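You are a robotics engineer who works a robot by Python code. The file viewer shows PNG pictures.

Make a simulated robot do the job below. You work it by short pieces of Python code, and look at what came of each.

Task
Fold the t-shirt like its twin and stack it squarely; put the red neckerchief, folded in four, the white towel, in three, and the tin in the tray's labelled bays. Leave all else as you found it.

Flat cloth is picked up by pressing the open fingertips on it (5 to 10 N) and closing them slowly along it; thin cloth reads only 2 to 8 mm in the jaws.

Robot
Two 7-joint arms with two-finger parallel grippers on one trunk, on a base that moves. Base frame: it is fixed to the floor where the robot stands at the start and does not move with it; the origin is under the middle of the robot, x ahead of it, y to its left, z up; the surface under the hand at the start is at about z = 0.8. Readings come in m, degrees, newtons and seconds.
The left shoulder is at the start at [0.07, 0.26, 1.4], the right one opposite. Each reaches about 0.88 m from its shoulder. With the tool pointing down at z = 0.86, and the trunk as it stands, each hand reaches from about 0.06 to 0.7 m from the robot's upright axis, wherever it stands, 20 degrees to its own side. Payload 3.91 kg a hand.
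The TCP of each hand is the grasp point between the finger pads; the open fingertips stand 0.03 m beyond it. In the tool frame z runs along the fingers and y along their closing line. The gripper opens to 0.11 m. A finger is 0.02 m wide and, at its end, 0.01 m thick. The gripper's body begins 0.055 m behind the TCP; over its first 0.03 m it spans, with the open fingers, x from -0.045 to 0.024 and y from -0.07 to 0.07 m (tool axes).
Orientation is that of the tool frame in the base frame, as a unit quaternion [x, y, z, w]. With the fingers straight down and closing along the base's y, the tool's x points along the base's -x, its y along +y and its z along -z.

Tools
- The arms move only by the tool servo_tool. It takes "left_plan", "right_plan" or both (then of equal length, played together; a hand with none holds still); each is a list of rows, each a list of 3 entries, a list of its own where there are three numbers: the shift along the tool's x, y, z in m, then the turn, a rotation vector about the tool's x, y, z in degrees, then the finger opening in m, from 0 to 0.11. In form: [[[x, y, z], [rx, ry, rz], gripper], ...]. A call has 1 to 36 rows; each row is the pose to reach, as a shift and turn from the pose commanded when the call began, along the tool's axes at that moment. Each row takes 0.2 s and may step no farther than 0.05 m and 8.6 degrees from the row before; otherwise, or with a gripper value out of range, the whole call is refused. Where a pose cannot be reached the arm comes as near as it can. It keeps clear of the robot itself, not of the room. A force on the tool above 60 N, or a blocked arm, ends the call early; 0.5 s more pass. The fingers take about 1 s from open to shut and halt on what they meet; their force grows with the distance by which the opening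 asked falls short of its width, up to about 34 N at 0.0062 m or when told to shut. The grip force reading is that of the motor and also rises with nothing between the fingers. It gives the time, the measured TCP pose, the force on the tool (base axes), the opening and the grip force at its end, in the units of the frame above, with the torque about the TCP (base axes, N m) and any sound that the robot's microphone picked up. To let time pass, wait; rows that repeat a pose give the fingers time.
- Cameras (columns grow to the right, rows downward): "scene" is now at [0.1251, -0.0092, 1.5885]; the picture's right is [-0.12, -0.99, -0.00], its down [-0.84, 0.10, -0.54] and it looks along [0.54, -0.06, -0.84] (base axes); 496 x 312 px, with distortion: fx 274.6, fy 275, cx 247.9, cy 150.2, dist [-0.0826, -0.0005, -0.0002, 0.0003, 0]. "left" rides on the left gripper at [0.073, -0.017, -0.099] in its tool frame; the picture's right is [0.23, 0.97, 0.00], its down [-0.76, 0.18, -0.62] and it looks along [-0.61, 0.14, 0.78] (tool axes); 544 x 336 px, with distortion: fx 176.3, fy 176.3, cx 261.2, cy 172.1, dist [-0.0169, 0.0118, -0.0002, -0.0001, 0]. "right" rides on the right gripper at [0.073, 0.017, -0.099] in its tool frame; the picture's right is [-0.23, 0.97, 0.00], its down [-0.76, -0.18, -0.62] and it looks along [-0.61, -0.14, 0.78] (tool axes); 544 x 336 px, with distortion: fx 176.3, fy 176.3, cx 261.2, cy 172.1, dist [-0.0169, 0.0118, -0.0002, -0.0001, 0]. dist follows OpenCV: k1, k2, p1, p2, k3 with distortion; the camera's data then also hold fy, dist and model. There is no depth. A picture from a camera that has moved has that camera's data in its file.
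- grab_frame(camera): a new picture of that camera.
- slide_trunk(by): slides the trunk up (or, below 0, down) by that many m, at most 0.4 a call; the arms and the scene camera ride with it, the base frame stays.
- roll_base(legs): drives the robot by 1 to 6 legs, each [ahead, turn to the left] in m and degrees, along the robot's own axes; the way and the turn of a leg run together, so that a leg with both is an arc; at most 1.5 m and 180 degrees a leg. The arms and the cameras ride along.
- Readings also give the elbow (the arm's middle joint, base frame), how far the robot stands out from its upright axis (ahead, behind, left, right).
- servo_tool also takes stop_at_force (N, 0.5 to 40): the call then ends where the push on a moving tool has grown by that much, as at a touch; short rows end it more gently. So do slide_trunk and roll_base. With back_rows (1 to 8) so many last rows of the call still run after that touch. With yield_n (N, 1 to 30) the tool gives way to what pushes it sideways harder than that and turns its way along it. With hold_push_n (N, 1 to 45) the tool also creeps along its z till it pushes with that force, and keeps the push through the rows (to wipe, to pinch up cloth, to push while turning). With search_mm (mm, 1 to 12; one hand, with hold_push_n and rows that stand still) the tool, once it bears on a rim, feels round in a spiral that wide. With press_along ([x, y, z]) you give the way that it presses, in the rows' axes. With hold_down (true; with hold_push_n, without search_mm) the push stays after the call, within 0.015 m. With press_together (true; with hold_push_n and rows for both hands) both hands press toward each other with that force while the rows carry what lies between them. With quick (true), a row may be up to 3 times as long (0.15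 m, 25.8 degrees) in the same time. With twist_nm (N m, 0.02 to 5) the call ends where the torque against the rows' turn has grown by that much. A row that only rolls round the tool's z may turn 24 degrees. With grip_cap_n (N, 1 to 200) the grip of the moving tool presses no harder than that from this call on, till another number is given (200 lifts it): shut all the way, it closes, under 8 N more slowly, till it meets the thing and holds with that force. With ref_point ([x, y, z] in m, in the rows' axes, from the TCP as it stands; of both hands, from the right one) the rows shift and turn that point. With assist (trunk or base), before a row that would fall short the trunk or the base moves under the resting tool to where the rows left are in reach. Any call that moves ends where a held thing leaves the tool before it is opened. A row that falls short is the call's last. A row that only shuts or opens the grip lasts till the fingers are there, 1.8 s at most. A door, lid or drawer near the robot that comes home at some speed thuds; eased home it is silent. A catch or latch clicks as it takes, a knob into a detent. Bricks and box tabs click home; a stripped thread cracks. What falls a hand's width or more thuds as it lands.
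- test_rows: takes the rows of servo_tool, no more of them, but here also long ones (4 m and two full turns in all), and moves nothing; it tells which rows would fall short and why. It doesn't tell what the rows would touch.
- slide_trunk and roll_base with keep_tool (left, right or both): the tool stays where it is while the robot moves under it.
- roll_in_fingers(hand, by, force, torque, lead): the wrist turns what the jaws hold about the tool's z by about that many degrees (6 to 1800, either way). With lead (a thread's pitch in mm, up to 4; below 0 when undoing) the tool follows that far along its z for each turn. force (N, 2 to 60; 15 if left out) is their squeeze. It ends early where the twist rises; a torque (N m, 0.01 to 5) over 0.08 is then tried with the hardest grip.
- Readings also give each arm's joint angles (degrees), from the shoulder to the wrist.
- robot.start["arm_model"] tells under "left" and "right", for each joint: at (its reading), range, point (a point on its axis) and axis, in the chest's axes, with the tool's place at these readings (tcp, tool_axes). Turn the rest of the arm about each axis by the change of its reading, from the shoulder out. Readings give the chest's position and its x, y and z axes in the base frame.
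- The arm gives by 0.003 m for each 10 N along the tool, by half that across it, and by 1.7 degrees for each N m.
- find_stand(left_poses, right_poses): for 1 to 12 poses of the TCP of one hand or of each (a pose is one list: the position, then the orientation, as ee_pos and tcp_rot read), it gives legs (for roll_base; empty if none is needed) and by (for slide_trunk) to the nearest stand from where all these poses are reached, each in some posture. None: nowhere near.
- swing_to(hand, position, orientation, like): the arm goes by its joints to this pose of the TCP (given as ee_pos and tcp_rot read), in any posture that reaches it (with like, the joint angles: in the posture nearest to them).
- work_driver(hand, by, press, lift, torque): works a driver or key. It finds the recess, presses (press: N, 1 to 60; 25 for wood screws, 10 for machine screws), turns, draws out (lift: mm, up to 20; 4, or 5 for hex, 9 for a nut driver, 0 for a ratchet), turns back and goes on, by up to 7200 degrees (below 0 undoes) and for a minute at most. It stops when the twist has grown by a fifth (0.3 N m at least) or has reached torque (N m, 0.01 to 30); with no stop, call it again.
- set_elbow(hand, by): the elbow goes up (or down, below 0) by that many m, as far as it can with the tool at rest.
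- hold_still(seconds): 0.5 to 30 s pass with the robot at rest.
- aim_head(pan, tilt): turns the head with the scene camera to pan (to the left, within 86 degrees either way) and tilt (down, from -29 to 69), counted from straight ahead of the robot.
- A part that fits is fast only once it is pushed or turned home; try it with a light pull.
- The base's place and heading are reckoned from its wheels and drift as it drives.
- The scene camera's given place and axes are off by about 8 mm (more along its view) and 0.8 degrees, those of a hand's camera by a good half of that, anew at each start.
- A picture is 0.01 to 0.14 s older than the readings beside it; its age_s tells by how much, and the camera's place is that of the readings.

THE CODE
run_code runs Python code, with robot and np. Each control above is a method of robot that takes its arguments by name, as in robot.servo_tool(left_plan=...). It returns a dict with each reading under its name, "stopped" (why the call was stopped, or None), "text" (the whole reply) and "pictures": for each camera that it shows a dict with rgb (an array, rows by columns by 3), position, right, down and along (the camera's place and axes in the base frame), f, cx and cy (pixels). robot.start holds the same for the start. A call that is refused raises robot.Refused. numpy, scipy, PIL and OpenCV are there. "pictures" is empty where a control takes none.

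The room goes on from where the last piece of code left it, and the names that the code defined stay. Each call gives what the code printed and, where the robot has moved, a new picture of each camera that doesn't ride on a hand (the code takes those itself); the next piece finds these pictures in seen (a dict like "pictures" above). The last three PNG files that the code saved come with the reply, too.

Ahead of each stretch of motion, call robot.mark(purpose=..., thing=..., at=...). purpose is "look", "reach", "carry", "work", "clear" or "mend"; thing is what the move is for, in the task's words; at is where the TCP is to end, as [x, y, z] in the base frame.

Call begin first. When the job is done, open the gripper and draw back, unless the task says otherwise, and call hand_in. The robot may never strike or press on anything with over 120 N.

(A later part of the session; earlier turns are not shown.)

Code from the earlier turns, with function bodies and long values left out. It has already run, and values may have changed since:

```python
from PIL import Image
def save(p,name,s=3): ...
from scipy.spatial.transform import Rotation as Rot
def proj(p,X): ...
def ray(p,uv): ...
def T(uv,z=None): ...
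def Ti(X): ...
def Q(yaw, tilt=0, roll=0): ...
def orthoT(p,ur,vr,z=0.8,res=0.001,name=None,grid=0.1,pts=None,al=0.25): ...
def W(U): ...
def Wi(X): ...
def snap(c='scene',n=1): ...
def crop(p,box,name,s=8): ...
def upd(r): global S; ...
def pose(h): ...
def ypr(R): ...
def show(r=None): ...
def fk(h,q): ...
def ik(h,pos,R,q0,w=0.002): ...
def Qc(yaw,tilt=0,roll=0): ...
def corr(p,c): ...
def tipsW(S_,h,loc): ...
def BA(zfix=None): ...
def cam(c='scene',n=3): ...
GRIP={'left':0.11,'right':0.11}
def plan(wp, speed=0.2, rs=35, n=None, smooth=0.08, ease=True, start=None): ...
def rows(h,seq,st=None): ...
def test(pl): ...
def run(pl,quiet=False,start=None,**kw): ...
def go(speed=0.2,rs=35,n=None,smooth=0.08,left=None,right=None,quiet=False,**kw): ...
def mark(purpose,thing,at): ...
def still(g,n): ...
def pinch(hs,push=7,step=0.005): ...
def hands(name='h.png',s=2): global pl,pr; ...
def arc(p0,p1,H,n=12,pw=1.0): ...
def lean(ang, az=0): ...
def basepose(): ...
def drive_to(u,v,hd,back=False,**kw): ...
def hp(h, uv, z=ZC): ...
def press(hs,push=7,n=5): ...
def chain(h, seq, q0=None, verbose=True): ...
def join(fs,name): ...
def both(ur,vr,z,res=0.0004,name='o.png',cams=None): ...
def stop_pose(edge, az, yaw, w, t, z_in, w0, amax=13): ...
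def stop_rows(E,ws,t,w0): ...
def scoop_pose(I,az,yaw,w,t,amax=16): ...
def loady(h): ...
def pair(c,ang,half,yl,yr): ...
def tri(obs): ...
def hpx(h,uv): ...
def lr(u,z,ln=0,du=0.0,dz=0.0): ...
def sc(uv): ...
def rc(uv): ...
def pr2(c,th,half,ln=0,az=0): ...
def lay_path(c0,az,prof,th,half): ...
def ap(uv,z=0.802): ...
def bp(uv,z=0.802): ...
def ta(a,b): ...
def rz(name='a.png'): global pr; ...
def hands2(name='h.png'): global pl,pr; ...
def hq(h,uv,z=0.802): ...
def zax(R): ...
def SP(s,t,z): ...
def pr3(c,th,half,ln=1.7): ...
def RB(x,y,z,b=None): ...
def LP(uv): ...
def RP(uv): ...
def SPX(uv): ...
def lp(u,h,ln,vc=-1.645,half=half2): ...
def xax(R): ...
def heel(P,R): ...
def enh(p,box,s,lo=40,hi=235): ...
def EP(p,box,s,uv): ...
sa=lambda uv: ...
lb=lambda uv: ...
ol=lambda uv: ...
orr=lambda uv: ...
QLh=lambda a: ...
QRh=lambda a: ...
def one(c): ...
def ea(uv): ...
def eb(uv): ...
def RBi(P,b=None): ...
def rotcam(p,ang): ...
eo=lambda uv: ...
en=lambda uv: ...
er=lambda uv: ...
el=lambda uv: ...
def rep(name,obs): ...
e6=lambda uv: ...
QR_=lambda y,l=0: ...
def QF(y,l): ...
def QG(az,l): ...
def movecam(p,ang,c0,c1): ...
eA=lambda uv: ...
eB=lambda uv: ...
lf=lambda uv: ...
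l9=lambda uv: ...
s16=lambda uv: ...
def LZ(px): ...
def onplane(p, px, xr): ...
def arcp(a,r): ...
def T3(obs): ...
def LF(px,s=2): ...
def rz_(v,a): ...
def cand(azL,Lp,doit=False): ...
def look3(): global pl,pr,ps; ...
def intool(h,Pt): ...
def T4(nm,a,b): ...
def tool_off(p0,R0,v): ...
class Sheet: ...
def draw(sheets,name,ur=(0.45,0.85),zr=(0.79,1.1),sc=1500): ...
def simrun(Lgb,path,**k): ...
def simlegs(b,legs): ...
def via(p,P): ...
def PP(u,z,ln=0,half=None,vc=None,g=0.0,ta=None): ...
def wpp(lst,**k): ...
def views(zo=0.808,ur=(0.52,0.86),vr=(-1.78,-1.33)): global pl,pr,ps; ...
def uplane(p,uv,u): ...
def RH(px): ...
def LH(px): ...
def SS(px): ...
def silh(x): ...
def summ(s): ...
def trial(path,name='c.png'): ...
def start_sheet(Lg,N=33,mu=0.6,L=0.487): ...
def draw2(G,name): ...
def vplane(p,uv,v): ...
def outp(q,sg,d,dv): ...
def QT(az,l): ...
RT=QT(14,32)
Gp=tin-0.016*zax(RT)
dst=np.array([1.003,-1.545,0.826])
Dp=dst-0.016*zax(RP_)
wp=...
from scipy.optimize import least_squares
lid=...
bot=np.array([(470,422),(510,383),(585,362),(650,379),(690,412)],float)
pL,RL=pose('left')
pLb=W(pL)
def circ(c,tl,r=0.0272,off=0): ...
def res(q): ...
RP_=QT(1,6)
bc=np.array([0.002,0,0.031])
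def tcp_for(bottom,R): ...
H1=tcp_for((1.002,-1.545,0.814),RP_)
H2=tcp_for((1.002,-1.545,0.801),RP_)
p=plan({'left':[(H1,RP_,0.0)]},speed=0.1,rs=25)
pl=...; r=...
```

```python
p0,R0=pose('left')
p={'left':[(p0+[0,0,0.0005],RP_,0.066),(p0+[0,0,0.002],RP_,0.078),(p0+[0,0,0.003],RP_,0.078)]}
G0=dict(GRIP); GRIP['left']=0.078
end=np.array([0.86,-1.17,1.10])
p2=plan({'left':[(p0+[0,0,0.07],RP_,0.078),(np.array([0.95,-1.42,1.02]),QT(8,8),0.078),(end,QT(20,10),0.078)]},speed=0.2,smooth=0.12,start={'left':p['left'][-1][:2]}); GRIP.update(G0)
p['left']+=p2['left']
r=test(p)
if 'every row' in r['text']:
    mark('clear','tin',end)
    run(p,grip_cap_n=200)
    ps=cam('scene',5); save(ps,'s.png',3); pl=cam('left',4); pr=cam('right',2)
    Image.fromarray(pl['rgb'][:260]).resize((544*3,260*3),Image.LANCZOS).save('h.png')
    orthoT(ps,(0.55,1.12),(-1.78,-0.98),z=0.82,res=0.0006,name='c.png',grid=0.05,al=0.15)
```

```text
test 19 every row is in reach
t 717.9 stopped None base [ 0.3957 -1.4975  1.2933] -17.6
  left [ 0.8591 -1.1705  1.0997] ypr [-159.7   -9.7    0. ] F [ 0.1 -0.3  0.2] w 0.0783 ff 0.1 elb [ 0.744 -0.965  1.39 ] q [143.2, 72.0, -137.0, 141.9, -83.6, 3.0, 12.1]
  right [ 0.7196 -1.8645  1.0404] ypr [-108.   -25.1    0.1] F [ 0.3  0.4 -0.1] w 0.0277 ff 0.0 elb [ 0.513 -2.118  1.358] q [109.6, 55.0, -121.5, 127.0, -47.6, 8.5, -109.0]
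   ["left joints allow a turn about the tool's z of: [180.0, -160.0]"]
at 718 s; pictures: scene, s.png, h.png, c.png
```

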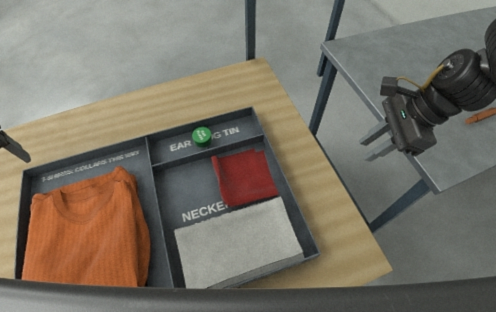

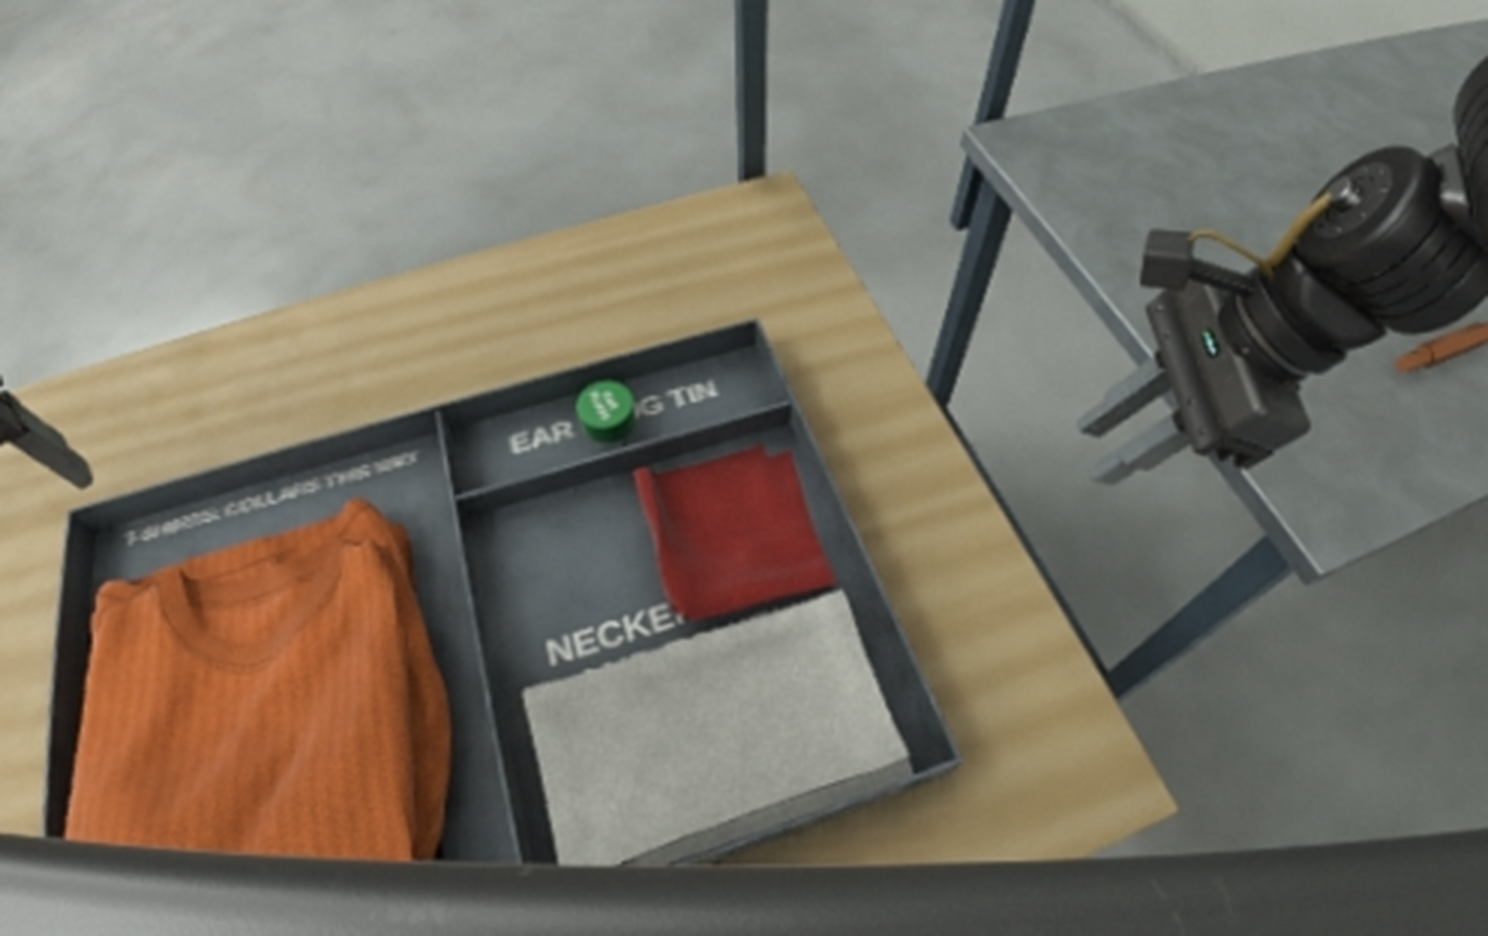

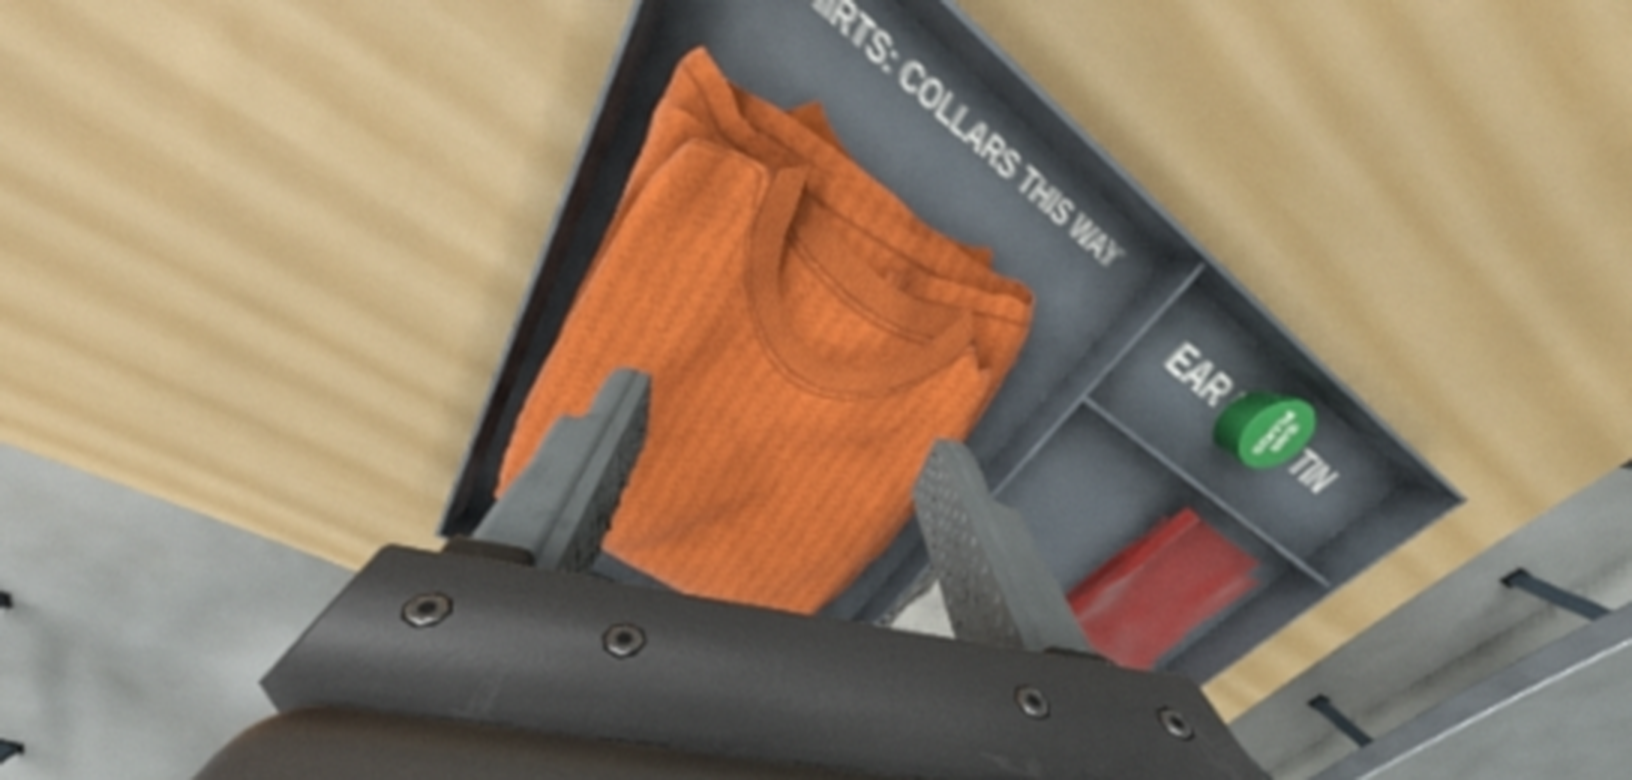

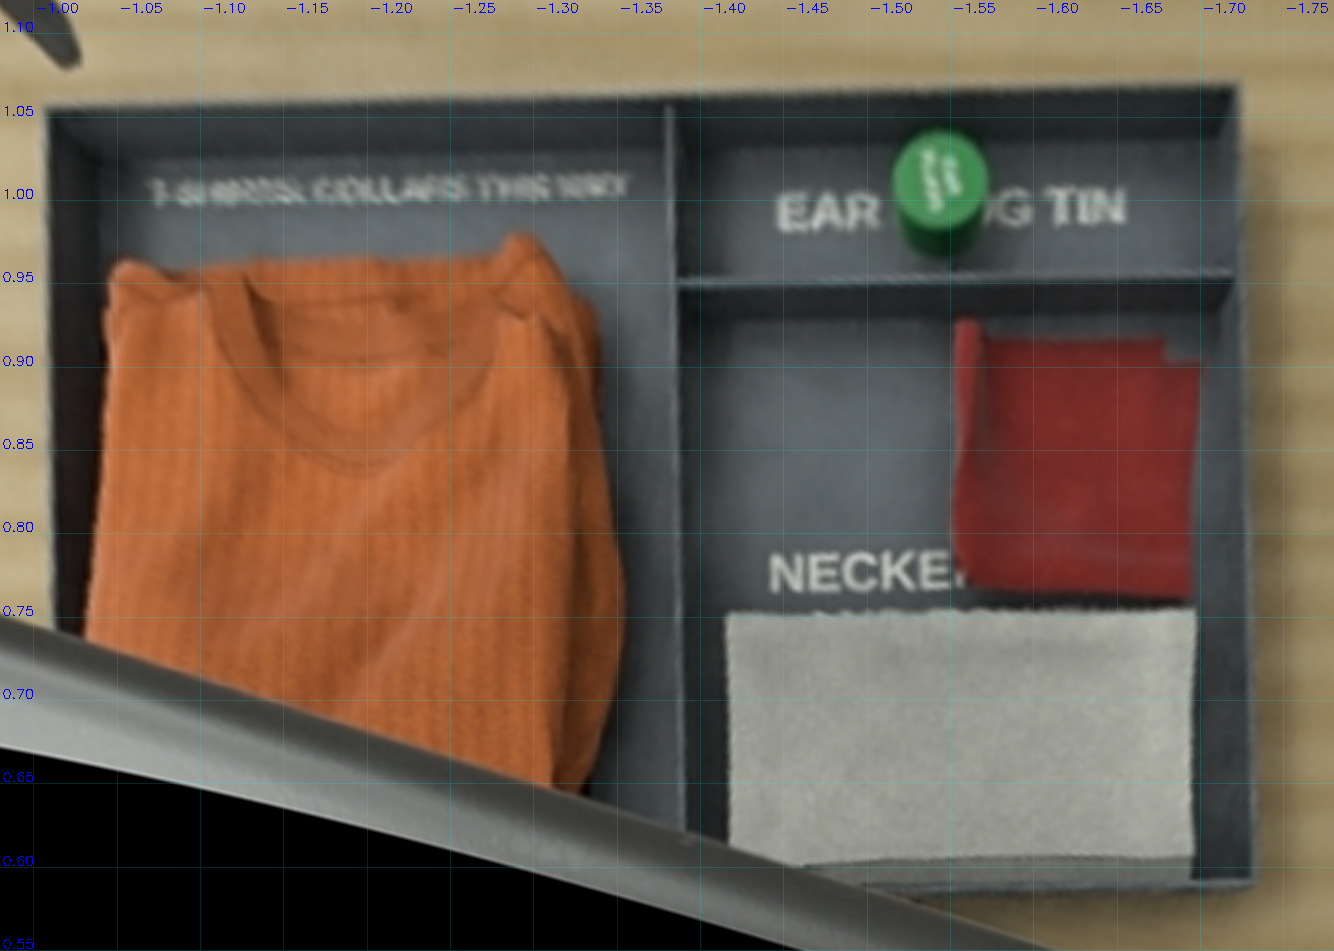

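Request:
hand_in()

```text
Handed in.
```

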